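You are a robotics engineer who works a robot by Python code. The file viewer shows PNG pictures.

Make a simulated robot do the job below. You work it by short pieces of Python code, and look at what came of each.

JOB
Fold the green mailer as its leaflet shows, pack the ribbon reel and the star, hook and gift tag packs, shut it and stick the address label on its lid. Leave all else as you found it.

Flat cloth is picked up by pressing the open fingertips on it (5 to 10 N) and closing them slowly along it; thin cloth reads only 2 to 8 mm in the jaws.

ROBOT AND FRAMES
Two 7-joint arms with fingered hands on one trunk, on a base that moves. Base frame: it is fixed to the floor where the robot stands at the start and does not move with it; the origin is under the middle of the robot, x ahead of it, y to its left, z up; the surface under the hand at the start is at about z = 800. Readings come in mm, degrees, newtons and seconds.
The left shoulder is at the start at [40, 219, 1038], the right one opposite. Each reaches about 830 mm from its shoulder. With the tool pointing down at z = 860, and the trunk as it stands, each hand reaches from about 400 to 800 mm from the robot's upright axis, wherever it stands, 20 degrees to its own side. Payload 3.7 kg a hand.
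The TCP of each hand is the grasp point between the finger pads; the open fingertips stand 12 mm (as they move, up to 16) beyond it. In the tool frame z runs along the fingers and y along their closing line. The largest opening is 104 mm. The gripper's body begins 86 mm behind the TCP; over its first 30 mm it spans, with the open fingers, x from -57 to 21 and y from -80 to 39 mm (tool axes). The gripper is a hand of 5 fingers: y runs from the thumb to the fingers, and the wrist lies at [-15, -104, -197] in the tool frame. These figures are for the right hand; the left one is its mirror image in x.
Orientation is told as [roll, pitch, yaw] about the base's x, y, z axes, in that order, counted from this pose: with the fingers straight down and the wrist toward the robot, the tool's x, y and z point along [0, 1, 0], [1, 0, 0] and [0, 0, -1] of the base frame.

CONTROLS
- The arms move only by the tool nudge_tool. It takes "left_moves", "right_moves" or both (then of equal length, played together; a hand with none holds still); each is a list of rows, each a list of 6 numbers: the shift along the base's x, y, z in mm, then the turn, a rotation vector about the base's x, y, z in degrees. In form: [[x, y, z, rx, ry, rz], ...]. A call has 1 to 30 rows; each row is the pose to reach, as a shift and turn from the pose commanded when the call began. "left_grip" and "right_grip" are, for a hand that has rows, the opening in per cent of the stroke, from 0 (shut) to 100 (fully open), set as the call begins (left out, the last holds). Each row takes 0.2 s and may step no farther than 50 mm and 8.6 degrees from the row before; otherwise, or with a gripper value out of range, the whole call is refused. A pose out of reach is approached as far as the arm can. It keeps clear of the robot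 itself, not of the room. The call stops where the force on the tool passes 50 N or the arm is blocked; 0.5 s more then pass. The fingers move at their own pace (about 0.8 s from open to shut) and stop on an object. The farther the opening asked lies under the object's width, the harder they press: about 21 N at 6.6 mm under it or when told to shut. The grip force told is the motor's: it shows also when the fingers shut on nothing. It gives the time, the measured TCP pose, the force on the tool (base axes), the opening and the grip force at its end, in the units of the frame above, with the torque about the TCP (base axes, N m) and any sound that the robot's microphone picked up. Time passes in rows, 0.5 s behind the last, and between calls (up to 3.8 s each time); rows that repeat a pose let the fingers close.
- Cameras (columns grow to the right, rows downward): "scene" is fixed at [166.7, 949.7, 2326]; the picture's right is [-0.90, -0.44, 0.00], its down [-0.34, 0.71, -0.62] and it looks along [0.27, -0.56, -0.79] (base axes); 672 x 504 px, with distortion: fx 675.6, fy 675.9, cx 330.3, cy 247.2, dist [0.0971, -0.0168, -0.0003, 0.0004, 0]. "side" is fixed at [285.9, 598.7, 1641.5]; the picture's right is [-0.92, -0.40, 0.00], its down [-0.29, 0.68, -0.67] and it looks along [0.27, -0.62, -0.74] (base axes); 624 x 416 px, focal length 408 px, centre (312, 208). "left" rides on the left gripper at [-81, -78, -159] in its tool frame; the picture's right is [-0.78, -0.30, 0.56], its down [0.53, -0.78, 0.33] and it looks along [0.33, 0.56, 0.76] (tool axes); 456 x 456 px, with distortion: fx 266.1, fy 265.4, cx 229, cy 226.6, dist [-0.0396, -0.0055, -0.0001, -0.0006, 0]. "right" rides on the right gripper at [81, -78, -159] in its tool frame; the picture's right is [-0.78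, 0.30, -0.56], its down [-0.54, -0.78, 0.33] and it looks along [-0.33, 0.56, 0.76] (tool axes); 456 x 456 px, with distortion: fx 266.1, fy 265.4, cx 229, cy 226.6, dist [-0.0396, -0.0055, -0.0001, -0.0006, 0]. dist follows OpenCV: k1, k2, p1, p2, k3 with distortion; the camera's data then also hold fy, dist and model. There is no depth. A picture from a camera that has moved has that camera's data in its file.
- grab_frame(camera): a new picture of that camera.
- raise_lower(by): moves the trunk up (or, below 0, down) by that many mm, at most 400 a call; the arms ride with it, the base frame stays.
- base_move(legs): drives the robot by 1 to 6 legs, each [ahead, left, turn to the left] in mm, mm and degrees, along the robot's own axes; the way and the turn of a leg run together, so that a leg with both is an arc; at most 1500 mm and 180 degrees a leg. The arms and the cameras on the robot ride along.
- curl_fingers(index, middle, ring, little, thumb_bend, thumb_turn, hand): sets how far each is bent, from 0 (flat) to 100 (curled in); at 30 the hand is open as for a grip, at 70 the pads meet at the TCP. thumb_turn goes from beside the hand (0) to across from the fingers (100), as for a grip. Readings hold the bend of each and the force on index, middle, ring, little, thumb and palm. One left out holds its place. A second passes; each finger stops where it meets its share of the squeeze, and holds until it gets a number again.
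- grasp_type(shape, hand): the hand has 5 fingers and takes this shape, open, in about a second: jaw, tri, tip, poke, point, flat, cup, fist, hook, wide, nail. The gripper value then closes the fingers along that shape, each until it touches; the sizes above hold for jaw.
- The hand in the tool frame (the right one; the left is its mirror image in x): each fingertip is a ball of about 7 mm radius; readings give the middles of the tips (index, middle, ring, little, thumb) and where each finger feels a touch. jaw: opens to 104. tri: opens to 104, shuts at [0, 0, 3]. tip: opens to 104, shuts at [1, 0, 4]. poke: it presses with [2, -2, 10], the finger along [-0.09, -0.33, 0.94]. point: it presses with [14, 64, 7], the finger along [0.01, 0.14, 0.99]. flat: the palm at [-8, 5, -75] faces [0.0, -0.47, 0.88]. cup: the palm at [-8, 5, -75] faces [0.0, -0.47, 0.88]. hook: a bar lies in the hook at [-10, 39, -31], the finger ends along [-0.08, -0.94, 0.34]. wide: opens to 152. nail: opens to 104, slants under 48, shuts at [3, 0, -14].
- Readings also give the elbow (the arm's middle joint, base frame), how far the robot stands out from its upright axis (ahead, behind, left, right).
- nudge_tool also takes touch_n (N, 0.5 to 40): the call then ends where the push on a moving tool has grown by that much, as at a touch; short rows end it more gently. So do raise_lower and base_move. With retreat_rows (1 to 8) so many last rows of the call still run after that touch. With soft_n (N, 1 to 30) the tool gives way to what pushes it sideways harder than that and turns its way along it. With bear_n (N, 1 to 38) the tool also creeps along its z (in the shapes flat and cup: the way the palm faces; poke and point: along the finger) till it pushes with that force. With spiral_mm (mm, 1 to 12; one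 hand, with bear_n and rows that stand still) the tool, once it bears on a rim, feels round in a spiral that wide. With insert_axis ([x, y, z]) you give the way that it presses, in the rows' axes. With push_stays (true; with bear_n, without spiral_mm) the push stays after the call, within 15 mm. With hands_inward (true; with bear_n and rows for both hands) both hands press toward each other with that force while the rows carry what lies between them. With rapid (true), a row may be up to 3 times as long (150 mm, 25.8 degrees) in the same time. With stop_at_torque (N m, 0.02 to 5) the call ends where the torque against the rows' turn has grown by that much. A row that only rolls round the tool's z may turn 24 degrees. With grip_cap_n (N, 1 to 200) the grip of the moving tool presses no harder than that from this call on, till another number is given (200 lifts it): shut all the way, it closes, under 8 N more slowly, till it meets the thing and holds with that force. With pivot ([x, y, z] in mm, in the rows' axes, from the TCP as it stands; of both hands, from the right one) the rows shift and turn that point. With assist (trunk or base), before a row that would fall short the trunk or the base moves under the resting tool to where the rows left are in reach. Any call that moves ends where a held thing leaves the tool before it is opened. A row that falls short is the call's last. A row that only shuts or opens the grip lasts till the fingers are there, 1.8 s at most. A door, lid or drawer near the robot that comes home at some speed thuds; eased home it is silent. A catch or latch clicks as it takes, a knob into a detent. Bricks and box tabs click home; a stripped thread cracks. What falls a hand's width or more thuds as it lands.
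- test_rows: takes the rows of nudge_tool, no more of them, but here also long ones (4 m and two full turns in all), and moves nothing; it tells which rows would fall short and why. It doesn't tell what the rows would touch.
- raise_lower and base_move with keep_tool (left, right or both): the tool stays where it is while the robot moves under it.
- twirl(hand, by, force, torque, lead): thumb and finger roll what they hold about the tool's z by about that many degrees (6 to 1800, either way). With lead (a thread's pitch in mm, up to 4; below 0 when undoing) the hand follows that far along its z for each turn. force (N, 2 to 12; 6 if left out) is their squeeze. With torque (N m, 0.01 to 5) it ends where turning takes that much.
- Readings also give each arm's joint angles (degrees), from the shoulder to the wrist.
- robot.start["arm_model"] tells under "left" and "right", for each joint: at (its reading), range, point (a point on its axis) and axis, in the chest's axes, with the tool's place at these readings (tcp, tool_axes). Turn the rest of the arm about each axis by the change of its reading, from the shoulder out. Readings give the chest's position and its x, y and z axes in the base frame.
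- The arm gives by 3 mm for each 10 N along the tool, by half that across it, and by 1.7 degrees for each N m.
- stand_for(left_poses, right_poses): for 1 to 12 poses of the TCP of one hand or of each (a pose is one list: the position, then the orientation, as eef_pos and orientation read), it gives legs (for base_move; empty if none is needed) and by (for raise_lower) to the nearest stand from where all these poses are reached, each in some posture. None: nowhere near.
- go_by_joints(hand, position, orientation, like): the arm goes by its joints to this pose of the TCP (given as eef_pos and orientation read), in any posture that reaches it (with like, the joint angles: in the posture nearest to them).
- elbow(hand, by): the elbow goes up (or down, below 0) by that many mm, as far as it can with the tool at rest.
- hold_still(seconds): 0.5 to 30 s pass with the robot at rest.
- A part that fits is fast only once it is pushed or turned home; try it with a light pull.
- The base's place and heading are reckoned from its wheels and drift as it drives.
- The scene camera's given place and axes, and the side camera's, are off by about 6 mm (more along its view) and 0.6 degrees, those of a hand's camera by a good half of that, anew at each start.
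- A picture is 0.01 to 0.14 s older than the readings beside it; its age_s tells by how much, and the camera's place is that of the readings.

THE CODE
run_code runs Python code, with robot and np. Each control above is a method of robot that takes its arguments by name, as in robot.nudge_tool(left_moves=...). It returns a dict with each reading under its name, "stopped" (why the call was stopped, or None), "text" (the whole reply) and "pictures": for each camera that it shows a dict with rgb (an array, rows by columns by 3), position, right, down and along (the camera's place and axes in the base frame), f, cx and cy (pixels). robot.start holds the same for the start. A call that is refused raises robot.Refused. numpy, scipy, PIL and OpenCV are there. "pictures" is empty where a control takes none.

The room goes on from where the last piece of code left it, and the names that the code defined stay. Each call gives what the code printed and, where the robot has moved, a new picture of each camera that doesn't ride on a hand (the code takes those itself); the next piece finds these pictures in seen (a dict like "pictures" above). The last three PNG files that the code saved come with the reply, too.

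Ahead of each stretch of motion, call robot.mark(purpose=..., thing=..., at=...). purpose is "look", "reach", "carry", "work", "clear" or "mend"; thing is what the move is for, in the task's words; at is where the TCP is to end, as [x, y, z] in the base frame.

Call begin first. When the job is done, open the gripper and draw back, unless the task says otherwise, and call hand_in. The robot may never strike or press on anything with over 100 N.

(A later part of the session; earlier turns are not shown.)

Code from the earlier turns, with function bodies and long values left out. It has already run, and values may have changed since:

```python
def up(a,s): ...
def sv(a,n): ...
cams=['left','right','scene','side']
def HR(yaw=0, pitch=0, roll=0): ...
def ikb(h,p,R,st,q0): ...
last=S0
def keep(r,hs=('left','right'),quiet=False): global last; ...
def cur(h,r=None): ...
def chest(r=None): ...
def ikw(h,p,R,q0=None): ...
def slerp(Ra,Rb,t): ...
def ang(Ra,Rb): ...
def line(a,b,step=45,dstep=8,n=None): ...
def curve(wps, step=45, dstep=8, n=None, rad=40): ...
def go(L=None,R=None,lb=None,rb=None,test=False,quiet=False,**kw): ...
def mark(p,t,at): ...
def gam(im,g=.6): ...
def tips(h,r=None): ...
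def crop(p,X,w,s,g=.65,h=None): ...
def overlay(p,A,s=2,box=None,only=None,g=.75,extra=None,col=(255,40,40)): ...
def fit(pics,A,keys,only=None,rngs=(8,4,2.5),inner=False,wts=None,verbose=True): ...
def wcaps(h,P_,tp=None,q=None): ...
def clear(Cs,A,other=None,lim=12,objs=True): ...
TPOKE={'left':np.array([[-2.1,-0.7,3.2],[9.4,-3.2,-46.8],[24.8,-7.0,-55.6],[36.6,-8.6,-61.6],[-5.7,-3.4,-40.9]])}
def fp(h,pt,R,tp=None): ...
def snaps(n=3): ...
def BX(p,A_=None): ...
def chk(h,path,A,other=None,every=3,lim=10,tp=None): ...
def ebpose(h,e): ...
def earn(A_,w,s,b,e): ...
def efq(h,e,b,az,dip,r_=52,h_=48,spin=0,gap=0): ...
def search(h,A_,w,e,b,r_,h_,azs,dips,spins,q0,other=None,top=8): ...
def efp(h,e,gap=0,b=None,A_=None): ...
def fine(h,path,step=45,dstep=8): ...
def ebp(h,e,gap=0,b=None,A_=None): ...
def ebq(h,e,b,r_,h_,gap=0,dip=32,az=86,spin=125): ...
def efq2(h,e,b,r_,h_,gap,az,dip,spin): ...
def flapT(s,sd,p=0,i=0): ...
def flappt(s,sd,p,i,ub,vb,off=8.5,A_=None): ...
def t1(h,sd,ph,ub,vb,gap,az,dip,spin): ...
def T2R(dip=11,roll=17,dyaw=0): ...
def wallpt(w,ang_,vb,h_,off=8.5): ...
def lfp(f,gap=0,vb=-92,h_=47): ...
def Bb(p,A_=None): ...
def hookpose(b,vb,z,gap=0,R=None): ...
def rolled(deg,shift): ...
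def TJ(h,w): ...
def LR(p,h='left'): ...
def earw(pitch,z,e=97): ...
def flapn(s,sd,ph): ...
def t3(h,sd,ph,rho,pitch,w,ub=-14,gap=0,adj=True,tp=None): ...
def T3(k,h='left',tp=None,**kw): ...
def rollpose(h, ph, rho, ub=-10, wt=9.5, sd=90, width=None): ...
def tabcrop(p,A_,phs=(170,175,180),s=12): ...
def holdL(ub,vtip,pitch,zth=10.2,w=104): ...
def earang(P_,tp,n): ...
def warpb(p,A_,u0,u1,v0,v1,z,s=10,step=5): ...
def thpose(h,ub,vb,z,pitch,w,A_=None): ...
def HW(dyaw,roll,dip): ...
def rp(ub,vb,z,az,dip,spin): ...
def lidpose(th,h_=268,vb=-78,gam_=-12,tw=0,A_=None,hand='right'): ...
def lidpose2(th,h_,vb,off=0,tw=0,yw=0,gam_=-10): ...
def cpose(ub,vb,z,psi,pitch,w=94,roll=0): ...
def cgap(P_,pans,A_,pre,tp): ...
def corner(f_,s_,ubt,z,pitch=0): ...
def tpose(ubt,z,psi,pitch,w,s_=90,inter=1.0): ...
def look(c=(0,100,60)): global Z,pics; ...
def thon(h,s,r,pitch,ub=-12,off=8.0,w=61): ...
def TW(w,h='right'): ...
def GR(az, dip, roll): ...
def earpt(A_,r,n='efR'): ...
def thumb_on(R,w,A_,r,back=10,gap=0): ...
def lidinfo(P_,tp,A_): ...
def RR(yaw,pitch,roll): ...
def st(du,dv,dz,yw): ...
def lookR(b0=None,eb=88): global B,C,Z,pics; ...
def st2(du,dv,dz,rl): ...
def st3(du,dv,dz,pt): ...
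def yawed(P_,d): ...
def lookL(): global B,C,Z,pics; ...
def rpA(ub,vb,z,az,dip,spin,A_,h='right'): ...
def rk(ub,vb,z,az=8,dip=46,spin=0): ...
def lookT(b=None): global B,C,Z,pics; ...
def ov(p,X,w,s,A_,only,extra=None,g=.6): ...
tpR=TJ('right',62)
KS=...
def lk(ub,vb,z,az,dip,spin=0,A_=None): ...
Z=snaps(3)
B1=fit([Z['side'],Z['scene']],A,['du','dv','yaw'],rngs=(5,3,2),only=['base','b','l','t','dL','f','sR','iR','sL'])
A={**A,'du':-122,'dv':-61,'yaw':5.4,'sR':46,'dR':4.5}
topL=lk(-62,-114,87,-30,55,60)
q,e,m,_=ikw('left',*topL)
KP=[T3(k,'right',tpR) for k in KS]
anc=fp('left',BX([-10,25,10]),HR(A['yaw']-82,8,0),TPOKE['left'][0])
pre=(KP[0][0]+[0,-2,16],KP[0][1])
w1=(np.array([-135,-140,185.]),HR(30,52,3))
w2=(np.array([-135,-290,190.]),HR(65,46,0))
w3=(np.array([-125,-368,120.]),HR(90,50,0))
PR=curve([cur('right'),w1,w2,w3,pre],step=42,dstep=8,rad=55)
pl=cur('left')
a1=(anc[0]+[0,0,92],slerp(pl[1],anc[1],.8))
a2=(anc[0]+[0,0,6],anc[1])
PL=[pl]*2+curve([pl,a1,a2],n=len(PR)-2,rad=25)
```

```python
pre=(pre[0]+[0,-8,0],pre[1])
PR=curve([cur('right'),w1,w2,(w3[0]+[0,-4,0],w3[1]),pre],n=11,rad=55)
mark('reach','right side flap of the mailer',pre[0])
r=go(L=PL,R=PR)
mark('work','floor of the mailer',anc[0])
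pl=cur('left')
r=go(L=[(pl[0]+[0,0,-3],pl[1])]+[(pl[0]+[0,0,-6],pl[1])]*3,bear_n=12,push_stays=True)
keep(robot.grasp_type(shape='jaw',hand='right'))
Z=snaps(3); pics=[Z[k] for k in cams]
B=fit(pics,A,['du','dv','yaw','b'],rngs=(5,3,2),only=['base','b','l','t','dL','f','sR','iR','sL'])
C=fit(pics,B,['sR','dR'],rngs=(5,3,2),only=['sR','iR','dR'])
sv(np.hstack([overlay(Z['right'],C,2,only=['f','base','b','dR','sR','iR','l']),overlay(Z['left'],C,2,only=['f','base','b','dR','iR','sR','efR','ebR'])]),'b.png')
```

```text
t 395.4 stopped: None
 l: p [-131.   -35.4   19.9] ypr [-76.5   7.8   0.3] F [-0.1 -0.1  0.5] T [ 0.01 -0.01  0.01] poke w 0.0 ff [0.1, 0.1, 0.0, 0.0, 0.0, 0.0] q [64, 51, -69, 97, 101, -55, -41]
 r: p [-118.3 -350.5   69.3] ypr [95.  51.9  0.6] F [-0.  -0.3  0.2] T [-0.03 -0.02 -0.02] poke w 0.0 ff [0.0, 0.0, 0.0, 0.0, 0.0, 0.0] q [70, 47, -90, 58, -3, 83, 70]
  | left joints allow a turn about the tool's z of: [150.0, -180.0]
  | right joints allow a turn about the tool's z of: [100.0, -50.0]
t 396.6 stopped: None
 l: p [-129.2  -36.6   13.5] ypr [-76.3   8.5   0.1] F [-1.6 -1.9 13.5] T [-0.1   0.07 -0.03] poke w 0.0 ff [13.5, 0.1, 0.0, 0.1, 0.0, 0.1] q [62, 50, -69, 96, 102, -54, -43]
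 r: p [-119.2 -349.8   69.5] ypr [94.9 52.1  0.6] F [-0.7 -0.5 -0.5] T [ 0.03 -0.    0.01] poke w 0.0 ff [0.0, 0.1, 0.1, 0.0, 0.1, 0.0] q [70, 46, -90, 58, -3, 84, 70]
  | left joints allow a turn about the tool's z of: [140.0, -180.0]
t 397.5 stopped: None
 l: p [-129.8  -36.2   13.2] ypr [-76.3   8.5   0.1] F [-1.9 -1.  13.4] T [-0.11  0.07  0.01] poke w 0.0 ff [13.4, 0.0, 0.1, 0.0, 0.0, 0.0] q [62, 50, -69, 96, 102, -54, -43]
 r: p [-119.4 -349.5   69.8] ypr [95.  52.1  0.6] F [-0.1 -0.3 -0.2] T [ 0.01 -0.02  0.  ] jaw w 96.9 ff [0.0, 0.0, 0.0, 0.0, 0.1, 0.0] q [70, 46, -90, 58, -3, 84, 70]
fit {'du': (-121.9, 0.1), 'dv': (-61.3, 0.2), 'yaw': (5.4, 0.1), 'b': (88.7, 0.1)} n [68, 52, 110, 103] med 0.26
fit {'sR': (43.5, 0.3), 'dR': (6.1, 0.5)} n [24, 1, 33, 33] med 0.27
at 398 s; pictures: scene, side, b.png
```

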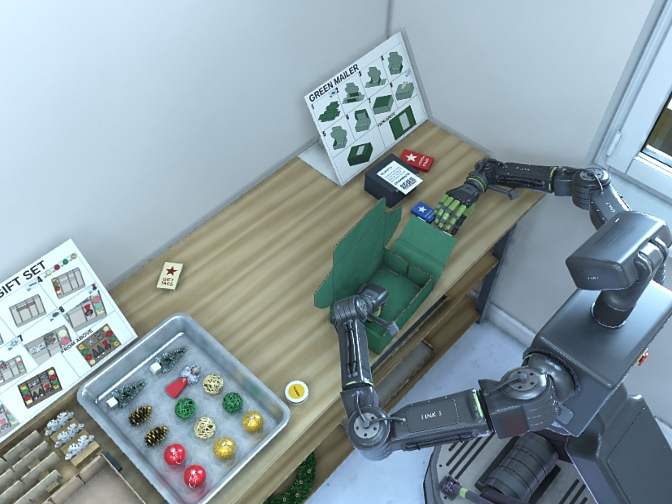

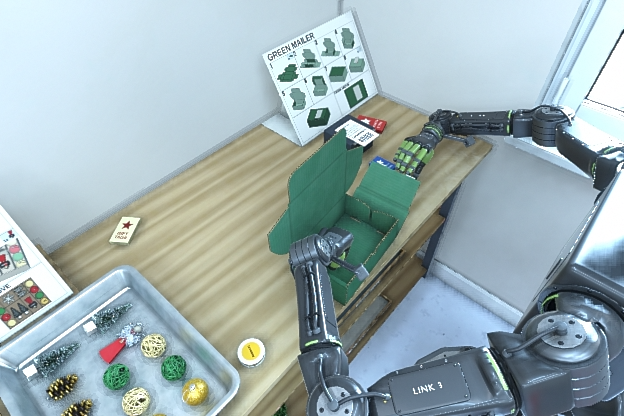

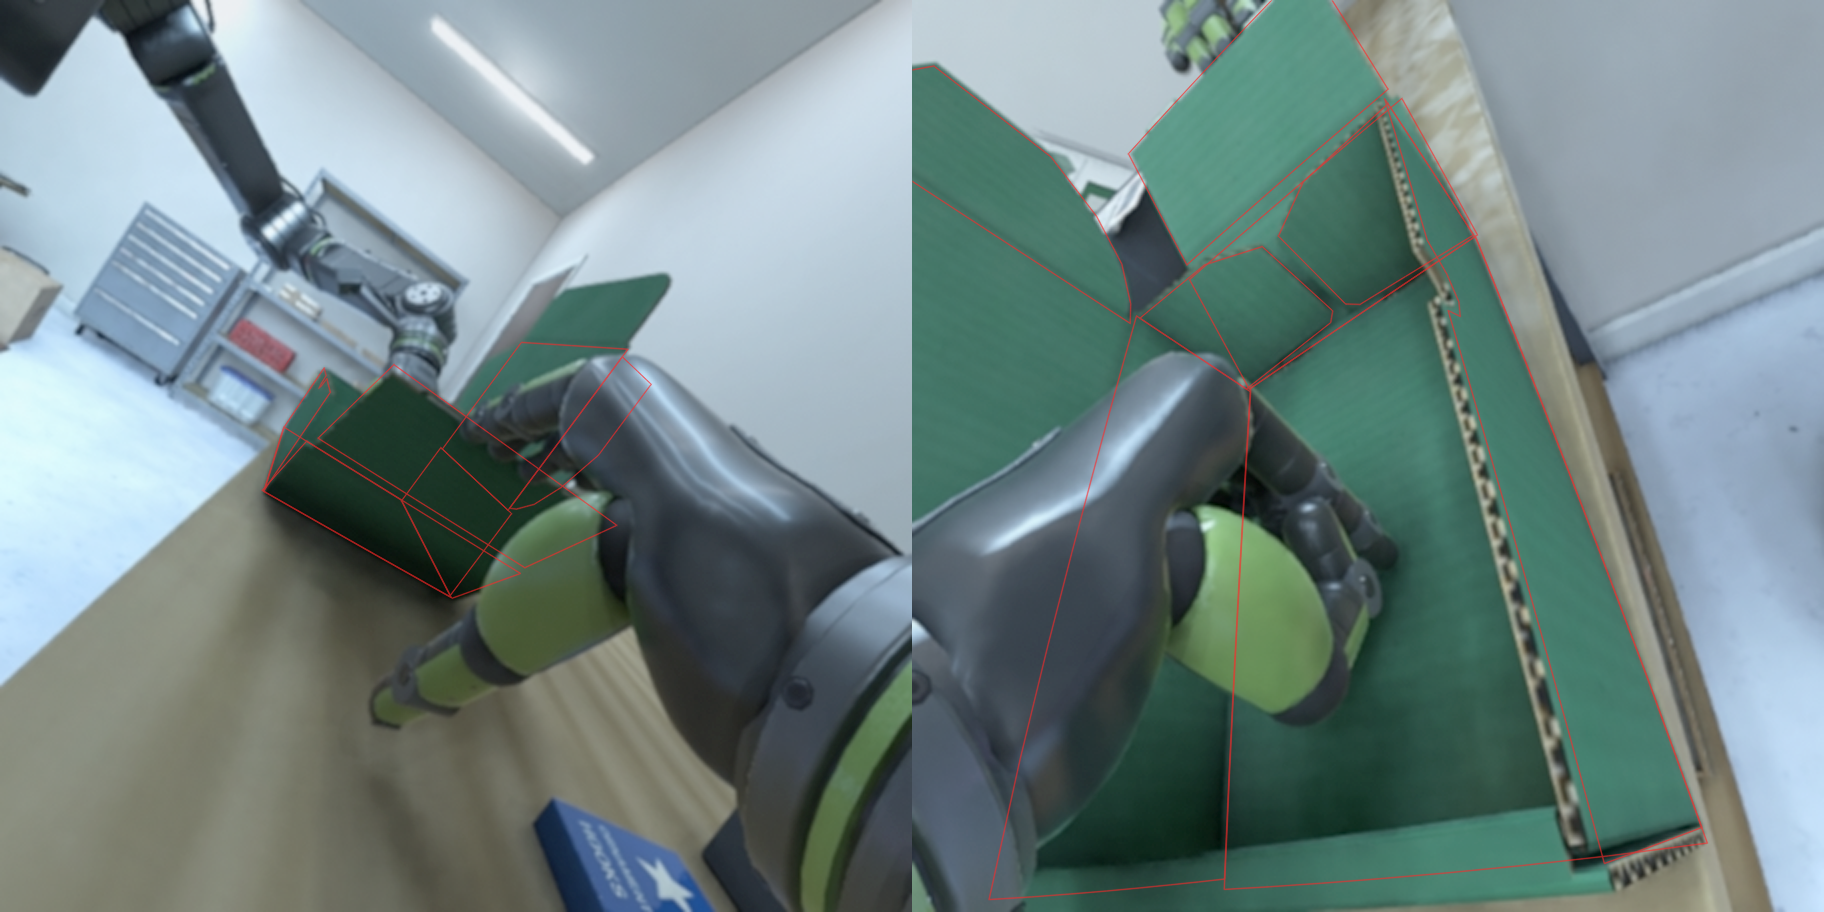

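```python
A={**A,'du':-121.9,'dv':-61.3,'yaw':5.4,'sR':44,'dR':5.5}
K1=[T3(k,'right',tpR) for k in[(44,0,60,52,-12,14),(44,0,60,52,-12,3),(50,0,60,51,-12,0),(57,0,60,49,-12,0),(64,0,59,47,-12,0)]]
PR=line(cur('right'),K1[0],n=3)+K1[1:]
print([k[0].round() for k in PR])
mark('work','right side flap of the mailer',PR[-1][0])
r=go(R=PR,right_grip=60)
Z=snaps(6); pics=[Z[k] for k in cams]
C=fit(pics,{**A,'sR':64},['sR','dR'],rngs=(5,3,2),only=['sR','iR','dR'])
sv(np.hstack([ov(Z['left'],BX([70,-170,135],A),90,10,C,['dR','iR']),crop(Z['left'],BX([70,-170,135],A),90,10)]),'a.png')
sv(np.hstack([crop(Z['side'],BX([70,-170,135],A),75,12),crop(Z['scene'],BX([70,-170,135],A),75,12)]),'b.png')
```

```text
[array([-119., -346.,   64.]), array([-119., -343.,   58.]), array([-119., -340.,   52.]), array([-119., -332.,   60.]), array([-121., -320.,   76.]), array([-122., -307.,   90.]), array([-123., -291.,  101.])]
t 399.6 stopped: None
 l: p [-130.1  -35.6   12.7] ypr [-76.3   8.4   0. ] F [-3.6  0.9 13. ] T [-0.08  0.09  0.01] poke w 0.0 ff [12.7, 0.2, 0.0, 0.0, 0.0, 0.0] q [62, 50, -69, 96, 102, -54, -43]
 r: p [-121.8 -292.   102.5] ypr [95.7 46.8 -0.2] F [-0.1 -0.3  0.2] T [0.02 0.04 0.  ] jaw w 61.7 ff [0.0, 0.1, 0.0, 0.1, 0.0, 0.0] q [76, 47, -91, 72, -7, 69, 78]
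  | right joints allow a turn about the tool's z of: [90.0, -270.0]
fit {'sR': (65.1, 0.4), 'dR': (6.2, 0.8)} n [22, 1, 27, 26] med 0.43
at 400 s; pictures: scene, side, a.png, b.png
```

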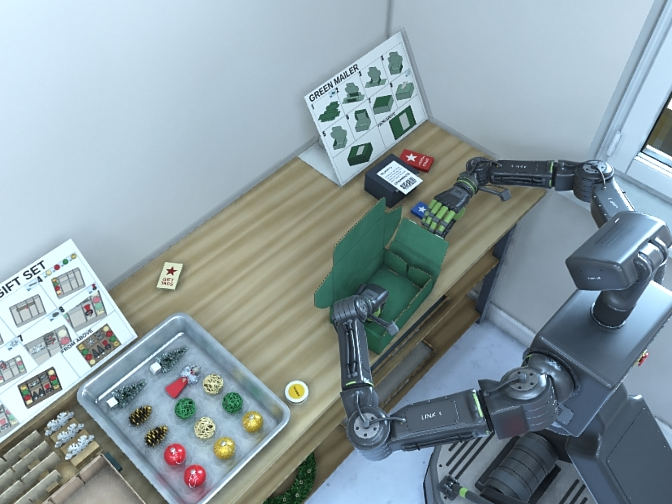

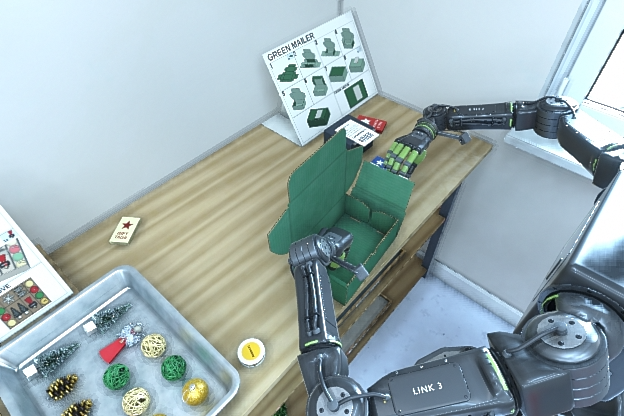

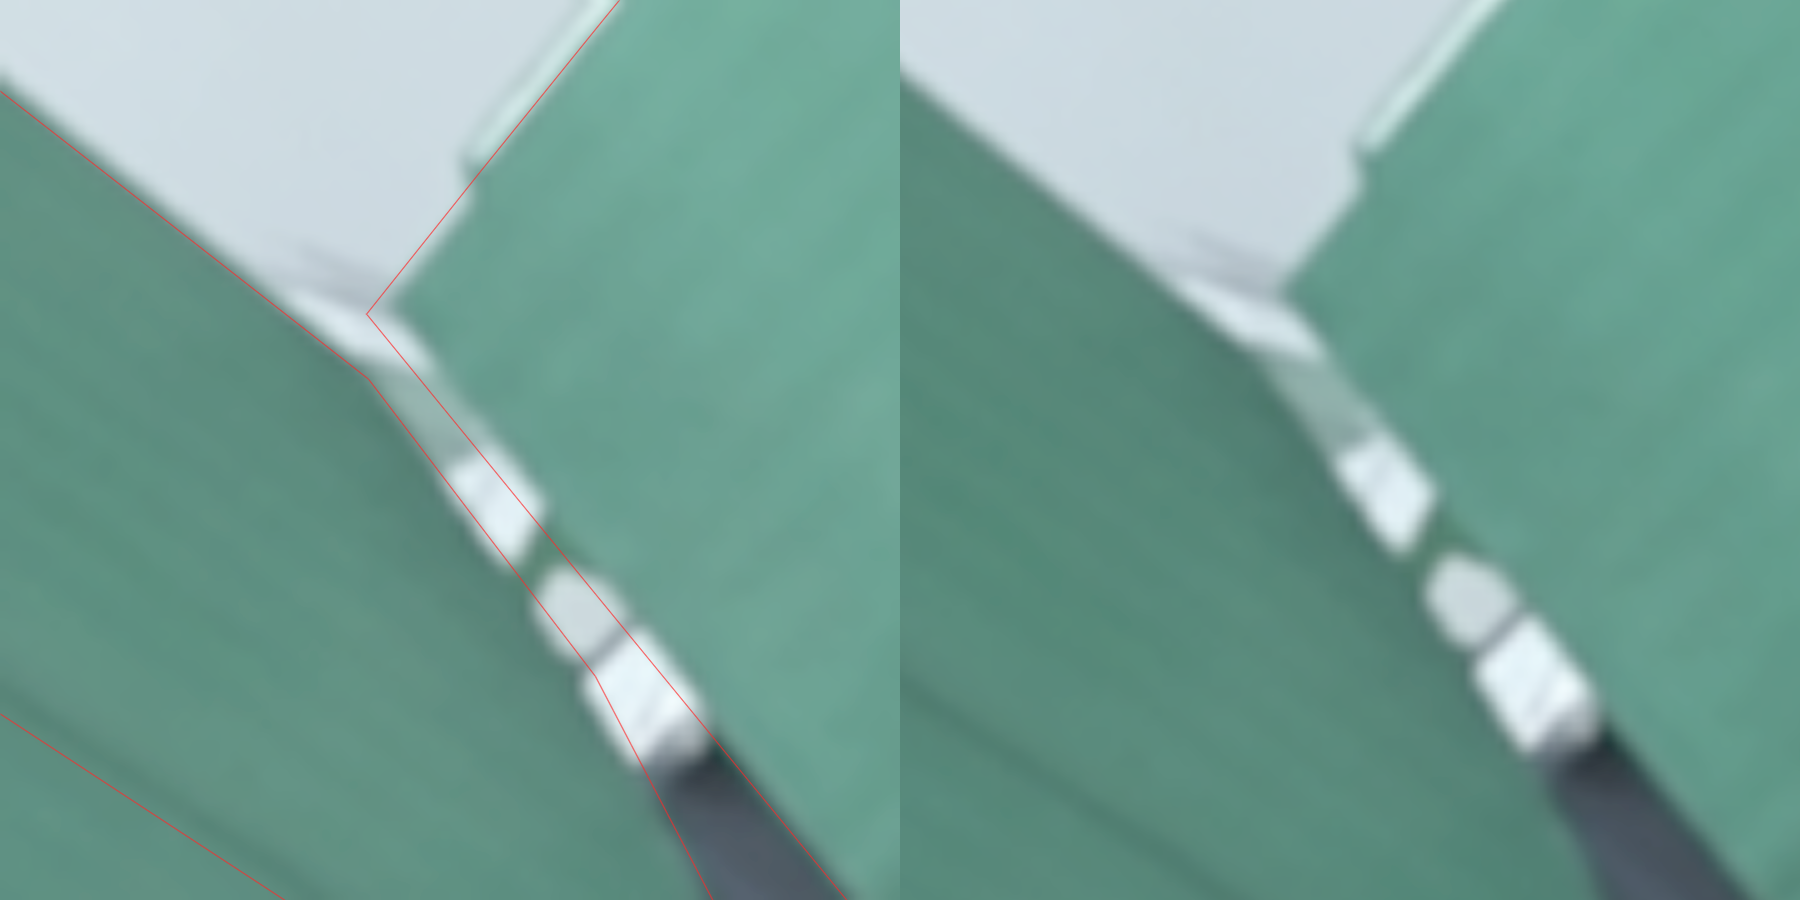

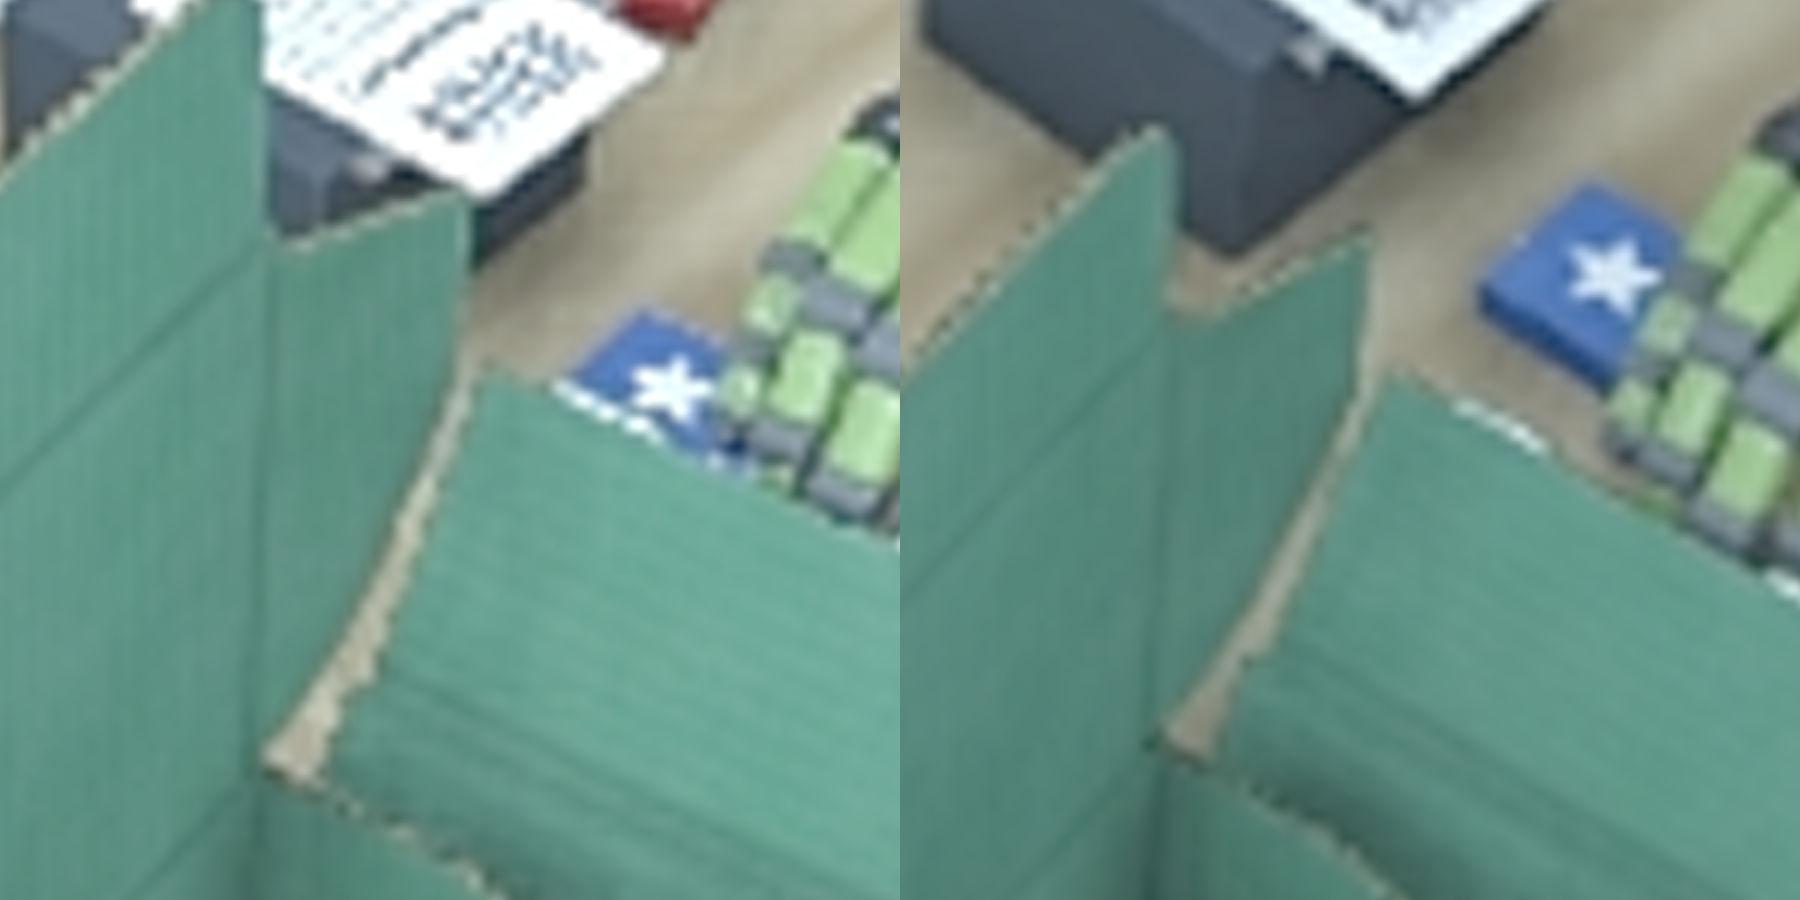

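```python
PR=[T3(k,'right',tpR) for k in[(67,0,59,46.5,-12,0),(70,0,59,46,-12,0),(73,0,59,45.5,-12,0),(77,0,58,45,-12,0),(82,2,58,44,-12,0)]]
r=go(R=PR)
Z=snaps(3); pics=[Z[k] for k in cams]
C=fit(pics,{**A,'sR':82},['sR','dR','iR'],rngs=(5,3,2),only=['sR','iR','dR'])
sv(np.hstack([ov(Z['left'],BX([20,-130,100],A),225,4,C,['dR','iR','sR','efR','ebR']),crop(Z['side'],BX([20,-130,100],A),100,9)]),'a.png')
```

```text
t 401.7 stopped: None
 l: p [-130.1  -35.6   13.5] ypr [-76.3   8.4   0.1] F [-2.7  0.1 13.3] T [-0.1   0.07 -0.02] poke w 0.0 ff [13.1, 0.0, 0.0, 0.1, 0.1, 0.0] q [62, 50, -69, 96, 102, -54, -43]
 r: p [-128.8 -244.3  120.9] ypr [94.9 43.9  0.1] F [-0.1  0.4  0.1] T [-0.02  0.03  0.  ] jaw w 61.7 ff [0.0, 0.3, 0.0, 0.0, 0.0, 0.1] q [79, 46, -92, 80, -10, 59, 83]
  | right joints allow a turn about the tool's z of: [90.0, -280.0]
fit {'sR': (84.6, 1.2), 'dR': (5.7, 0.7), 'iR': (-0.1, 2.6)} n [14, 0, 26, 23] med 0.26
Traceback (most recent call last):
  File "code247", line 5, in <module>
    sv(np.hstack([ov(Z['left'],BX([20,-130,100],A),225,4,C,['dR','iR','sR','efR','ebR']),crop(Z['side'],BX([20,-130,100],A),100,9)]),'a.png')
                  ~~^^^^^^^^^^^^^^^^^^^^^^^^^^^^^^^^^^^^^^^^^^^^^^^^^^^^^^^^^^^^^^^^^^^^
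  File "code236", line 3, in ov
    uv=proj(p,Wp(X)); x0,y0=int(uv[0]-w/2),int(uv[1]-w/2); return overlay(p,A_,s,(x0,y0,x0+w,y0+w),only=only,extra=extra,g=g)
                                                                  ~~~~~~~^^^^^^^^^^^^^^^^^^^^^^^^^^^^^^^^^^^^^^^^^^^^^^^^^^^^
  File "code22", line 29, in overlay
    im=gam(up(p['rgb'][y0:y1,x0:x1],s),g).copy(); ov=im.copy()
           ~~^^^^^^^^^^^^^^^^^^^^^^^^^
  File "code1", line 11, in up
    def up(a,s): return cv2.resize(a,None,fx=s,fy=s,interpolation=cv2.INTER_CUBIC)
                        ~~~~~~~~~~^^^^^^^^^^^^^^^^^^^^^^^^^^^^^^^^^^^^^^^^^^^^^^^^
cv2.error: OpenCV(4.12.0) /io/opencv/modules/imgproc/src/resize.cpp:4208: error: (-215:Assertion failed) !ssize.empty() in function 'resize'
at 402 s; pictures: scene, side
```

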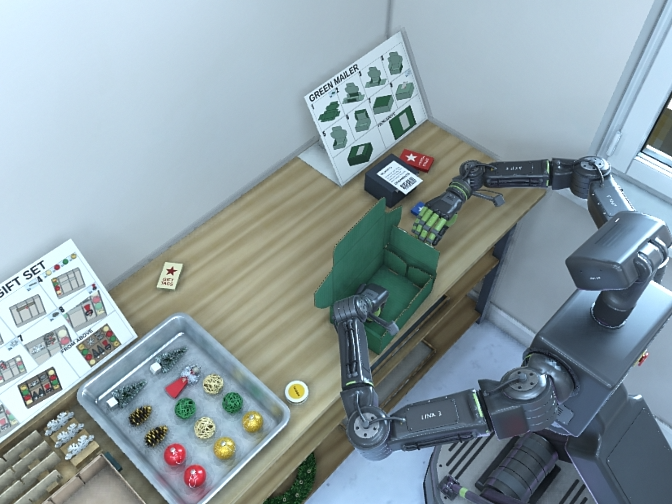

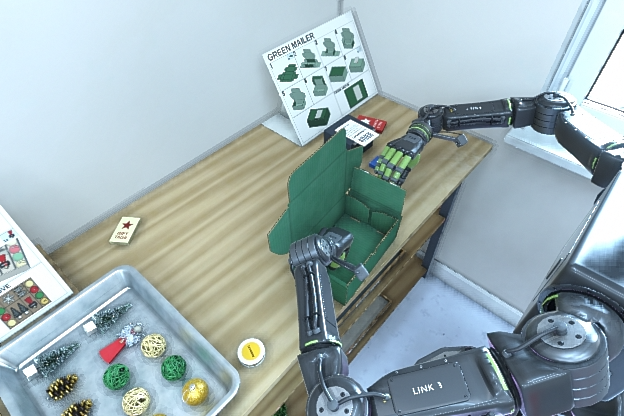

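```python
KS2=[(88,6,57,43.5,-12,0),(90,18,57,43,-12,0),(90,30,56.5,42.5,-12,0),(90,42,56,42,-11,0),(91,58,54,39,-10,0),(91,74,52,35,-9,0),(91,90,50,31,-8,0)]
KP2=[T3(k,'right',tpR) for k in KS2]
PR=fine('right',KP2,step=9,dstep=4); print(len(PR))
print(clear(wcaps('right',KP2[-1],tpR),None,wcaps('left',cur('left')),lim=30))
mark('work','right inner wall of the mailer',PR[-1][0])
r=go(R=PR)
def lookRR(**kw):
    global Z,pics,B,C
    Z=snaps(3); pics=[Z[k] for k in cams]
    B=fit(pics,{**A,**kw},['du','dv','yaw','b'],rngs=(5,3,2),only=['base','b','l','t','dL','f','sL'])
    C=fit(pics,B,['sR','pR','iR'],rngs=(6,4,2),only=['sR','iR'])
    print(last.get('right_touch'),np.array([Bb(t,B) for t in tips('right')]).round(1).tolist())
    sv(np.hstack([overlay(Z['right'],C,2,only=['f','base','sR','iR','pR']),overlay(Z['left'],C,2,only=['f','iR','sR','pR','b'])]),'b.png')
lookRR(sR=90,pR=45,iR=45)
```

```text
15
{}
t 405.2 stopped: None
 l: p [-128.9  -36.4   12.7] ypr [-76.3   8.5   0.2] F [ 1.  -4.2 10.3] T [-0.09  0.04  0.06] poke w 0.0 ff [10.8, 0.0, 0.0, 0.0, 0.0, 0.0] q [62, 50, -69, 96, 101, -54, -43]
 r: p [-130.9 -162.3   78.4] ypr [95.7 31.4 -0.2] F [-0.2  1.2  1.7] T [ 0.08 -0.02 -0.01] jaw w 62.9 ff [0.1, 1.9, 0.0, 0.0, 0.0, 0.0] q [85, 34, -100, 82, -19, 46, 92]
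  | right joints allow a turn about the tool's z of: [240.0, -360.0]
fit {'du': (-121.8, 0.1), 'dv': (-61.1, 0.2), 'yaw': (5.5, 0.1), 'b': (88.5, 0.1)} n [54, 68, 92, 86] med 0.36
fit {'sR': (90.4, 0.5), 'pR': (40.4, 4.6), 'iR': (47.3, 4.6)} n [9, 3, 17, 12] med 0.26
[None, [-10.3, 40.7, 12.5], None, None, None] [[-25.0, -64.3, 95.2], [-7.4, -64.0, 96.5], [8.3, -67.5, 98.8], [24.4, -71.3, 110.0], [-18.8, -131.2, 55.7]]
at 405 s; pictures: scene, side, b.png
```

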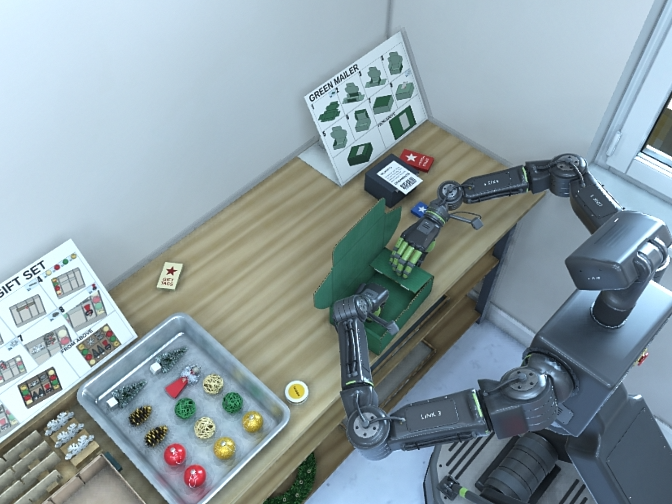

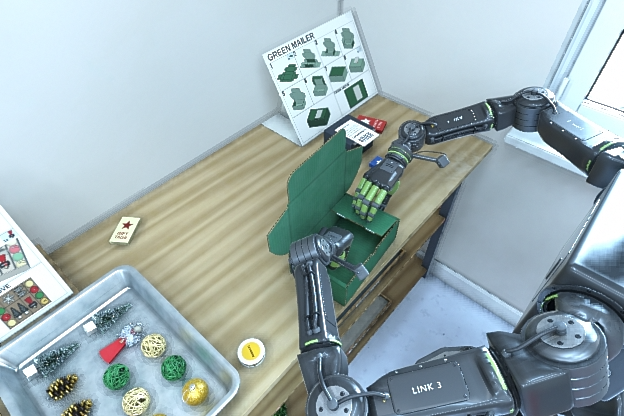

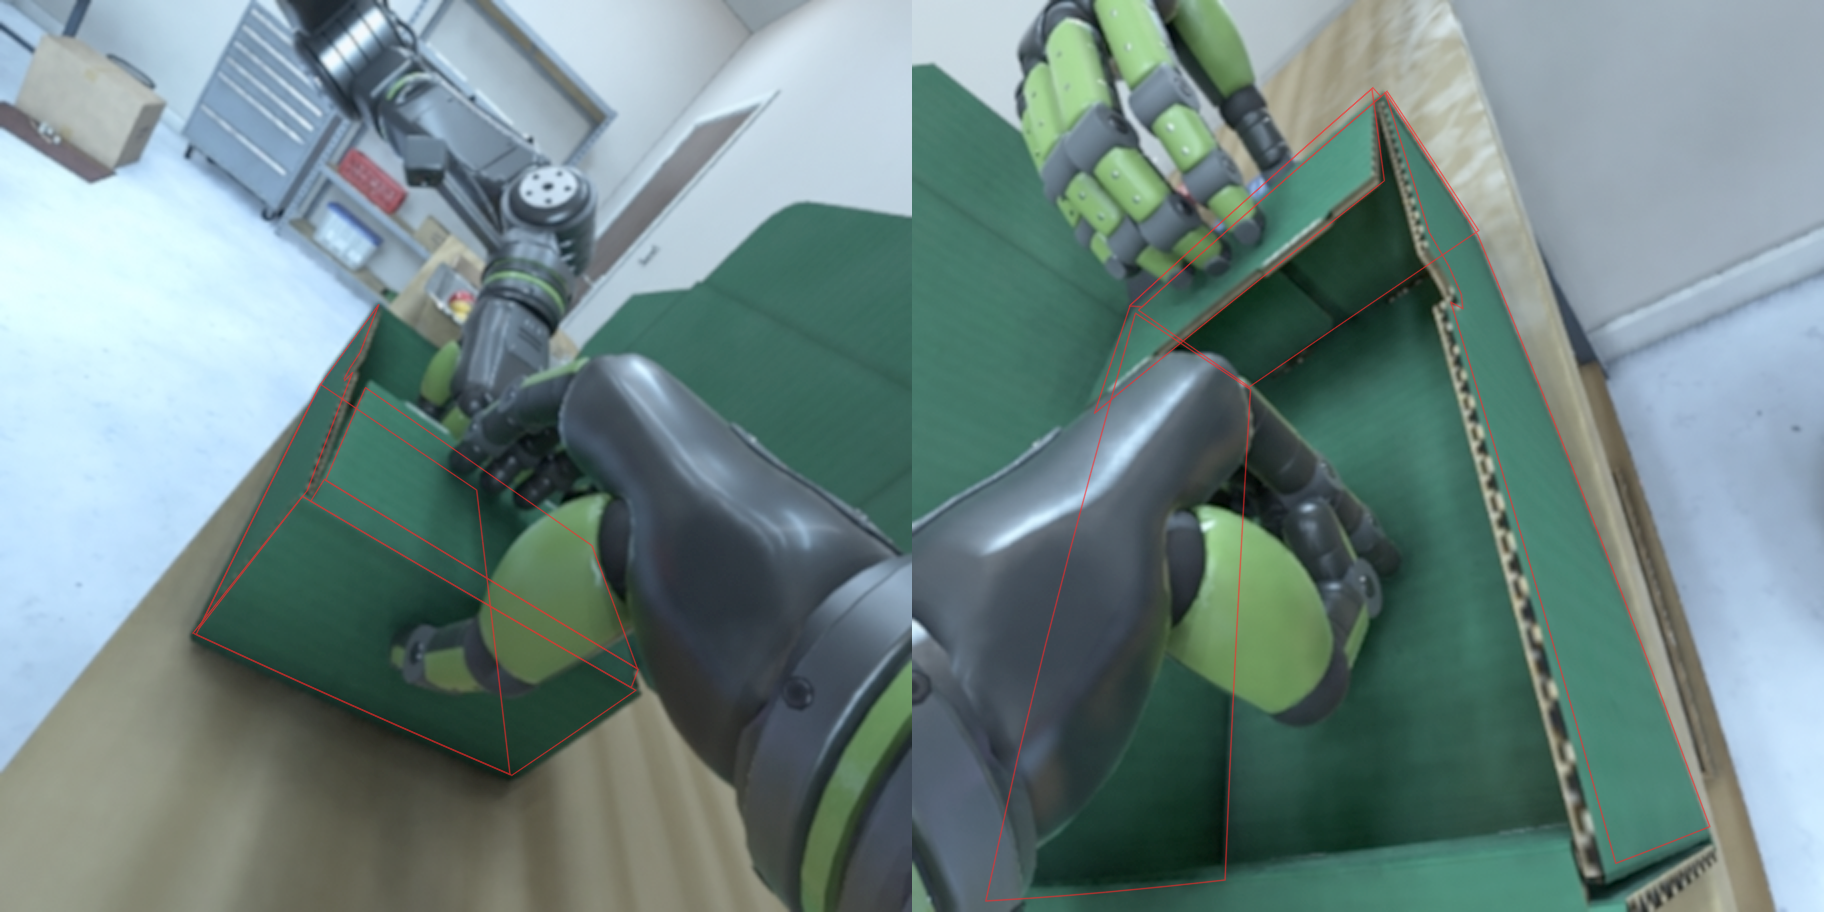

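```python
W=[rollpose('right',ph,rho,width=62,wt=9,ub=ub)[0] for ph,rho,ub in[(96,52,-7),(103,54,-6),(110,57,-5),(118,60,-4)]]
PR=fine('right',W,step=6,dstep=3); print(len(PR))
r=go(R=PR)
lookRR(sR=90,pR=57,iR=57)
```

```text
8
t 407.4 stopped: None
 l: p [-129.5  -36.8   12.1] ypr [-76.3   8.4   0.2] F [-1.1 -0.6 12. ] T [-0.04  0.04  0.01] poke w 0.0 ff [11.4, 0.0, 0.0, 0.0, 0.0, 0.0] q [63, 50, -69, 97, 101, -55, -42]
 r: p [-128.9 -157.9   53.3] ypr [95.5 18.4 -0.1] F [-1.1 -0.4  2.8] T [ 0.07  0.   -0.05] jaw w 62.2 ff [0.0, 1.9, 0.1, 0.0, 0.2, 0.0] q [95, 28, -112, 82, -24, 42, 100]
  | right joints allow a turn about the tool's z of: [240.0, -360.0]
fit {'du': (-123.0, 0.1), 'dv': (-58.6, 0.2), 'yaw': (5.5, 0.1), 'b': (88.4, 0.1)} n [57, 64, 93, 82] med 0.28
fit {'sR': (88.8, 0.6), 'pR': (38.7, 5.7), 'iR': (59.0, 5.9)} n [9, 0, 17, 11] med 0.45
[None, [-13.1, 37.1, 12.1], None, None, None] [[-21.5, -59.9, 61.6], [-5.0, -60.2, 61.5], [11.8, -62.2, 65.9], [27.9, -63.5, 77.6], [-15.4, -134.0, 38.3]]
at 407 s; pictures: scene, side, b.png
```

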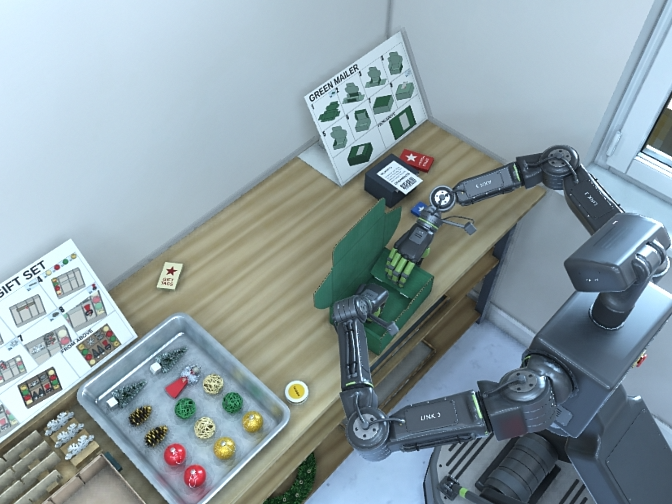

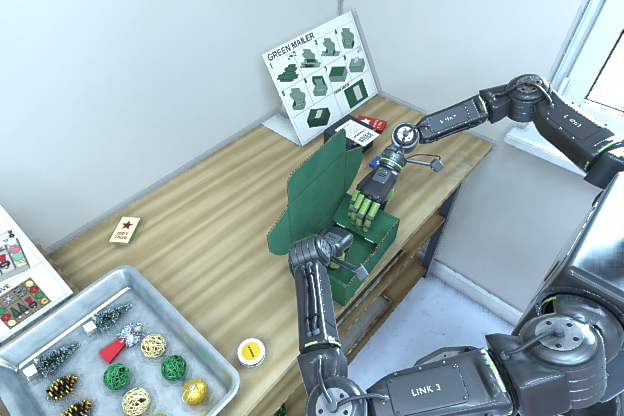

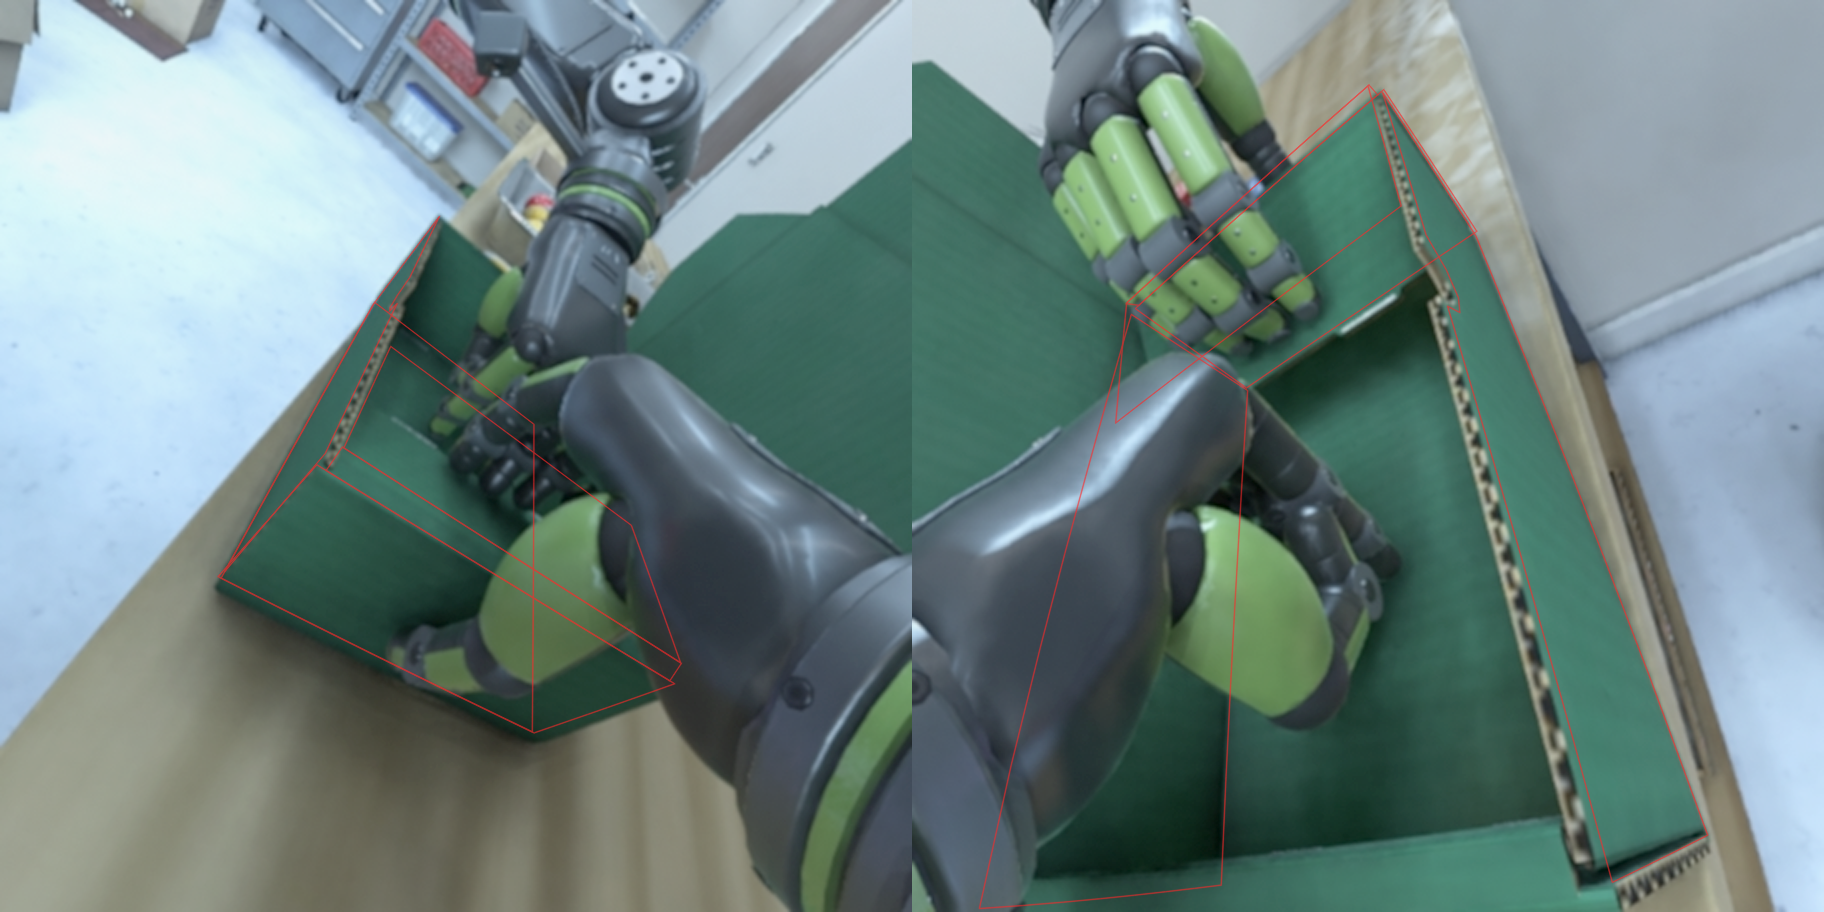

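```python
import inspect
print(A)
print(cur('right'),cur('left'))
print(tips('right'))
```

```text
{'du': -121.9, 'dv': -61.3, 'yaw': 5.4, 'b': 88.72432136539118, 'l': -0.028054702905259406, 'dR': 5.5, 'f': 89.5, 'efR': 86, 'ebR': 86, 'dL': 2.309486447352338, 'ebL': 90, 'efL': 90, 'sL': 90, 'pL': 88, 'iL': 92, 'sR': 44, 'pR': 1, 'iR': 1, 't': 0.9309100387469283, 'tv': 0, 'dz': 0}
(array([-128.91775449, -157.94732909,   53.3       ]), array([[-0.99541122, -0.09130442, -0.02863566],
       [-0.09567526,  0.94447297,  0.3143518 ],
       [-0.0016561 ,  0.31564904, -0.94887457]])) (array([-129.53034015,  -36.79290391,   12.1       ]), array([[ 0.97133223,  0.23466241,  0.03804274],
       [ 0.23770101, -0.96103762, -0.14108482],
       [ 0.0034532 ,  0.14608303, -0.98926631]]))
[[-138.68003545 -120.28177751   61.64650195]
 [-122.23122251 -118.95504245   61.48424544]
 [-105.31608015 -119.42327055   65.87727642]
 [ -89.1889104  -119.1367622    77.60511974]
 [-125.57885208 -193.4704978    38.26915786]]
at 407 s; pictures: none, as the robot has not moved
```

```python
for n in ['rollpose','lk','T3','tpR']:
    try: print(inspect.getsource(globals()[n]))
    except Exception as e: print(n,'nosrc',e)
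lookRR(sR=89,pR=60,iR=58)
sv(np.hstack([up(gam(Z['scene']['rgb']),1.5)[:624],up(gam(Z['side']['rgb']),1.5)]),'a.png')
```

```text
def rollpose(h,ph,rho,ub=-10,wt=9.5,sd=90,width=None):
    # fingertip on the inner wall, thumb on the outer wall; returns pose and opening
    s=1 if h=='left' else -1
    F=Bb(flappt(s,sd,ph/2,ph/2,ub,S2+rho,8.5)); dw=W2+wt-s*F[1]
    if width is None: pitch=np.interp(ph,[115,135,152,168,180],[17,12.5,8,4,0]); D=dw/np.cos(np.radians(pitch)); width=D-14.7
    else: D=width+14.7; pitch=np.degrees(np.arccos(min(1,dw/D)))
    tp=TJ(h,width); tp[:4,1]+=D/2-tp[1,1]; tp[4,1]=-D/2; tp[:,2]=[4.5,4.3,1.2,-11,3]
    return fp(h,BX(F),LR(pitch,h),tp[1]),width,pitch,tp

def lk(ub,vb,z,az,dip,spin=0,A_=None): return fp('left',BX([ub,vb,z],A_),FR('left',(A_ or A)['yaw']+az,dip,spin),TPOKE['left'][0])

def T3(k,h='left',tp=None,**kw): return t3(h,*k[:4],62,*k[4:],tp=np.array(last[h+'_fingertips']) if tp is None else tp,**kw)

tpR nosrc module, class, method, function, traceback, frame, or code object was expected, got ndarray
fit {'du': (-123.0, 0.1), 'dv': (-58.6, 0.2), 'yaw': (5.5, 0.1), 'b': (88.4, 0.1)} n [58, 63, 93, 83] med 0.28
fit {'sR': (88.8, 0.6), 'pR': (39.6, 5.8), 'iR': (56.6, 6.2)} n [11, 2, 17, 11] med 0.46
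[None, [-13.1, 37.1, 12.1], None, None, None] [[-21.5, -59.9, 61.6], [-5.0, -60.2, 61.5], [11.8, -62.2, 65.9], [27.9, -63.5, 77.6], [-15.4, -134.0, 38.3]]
at 407 s; pictures: b.png, a.png
```

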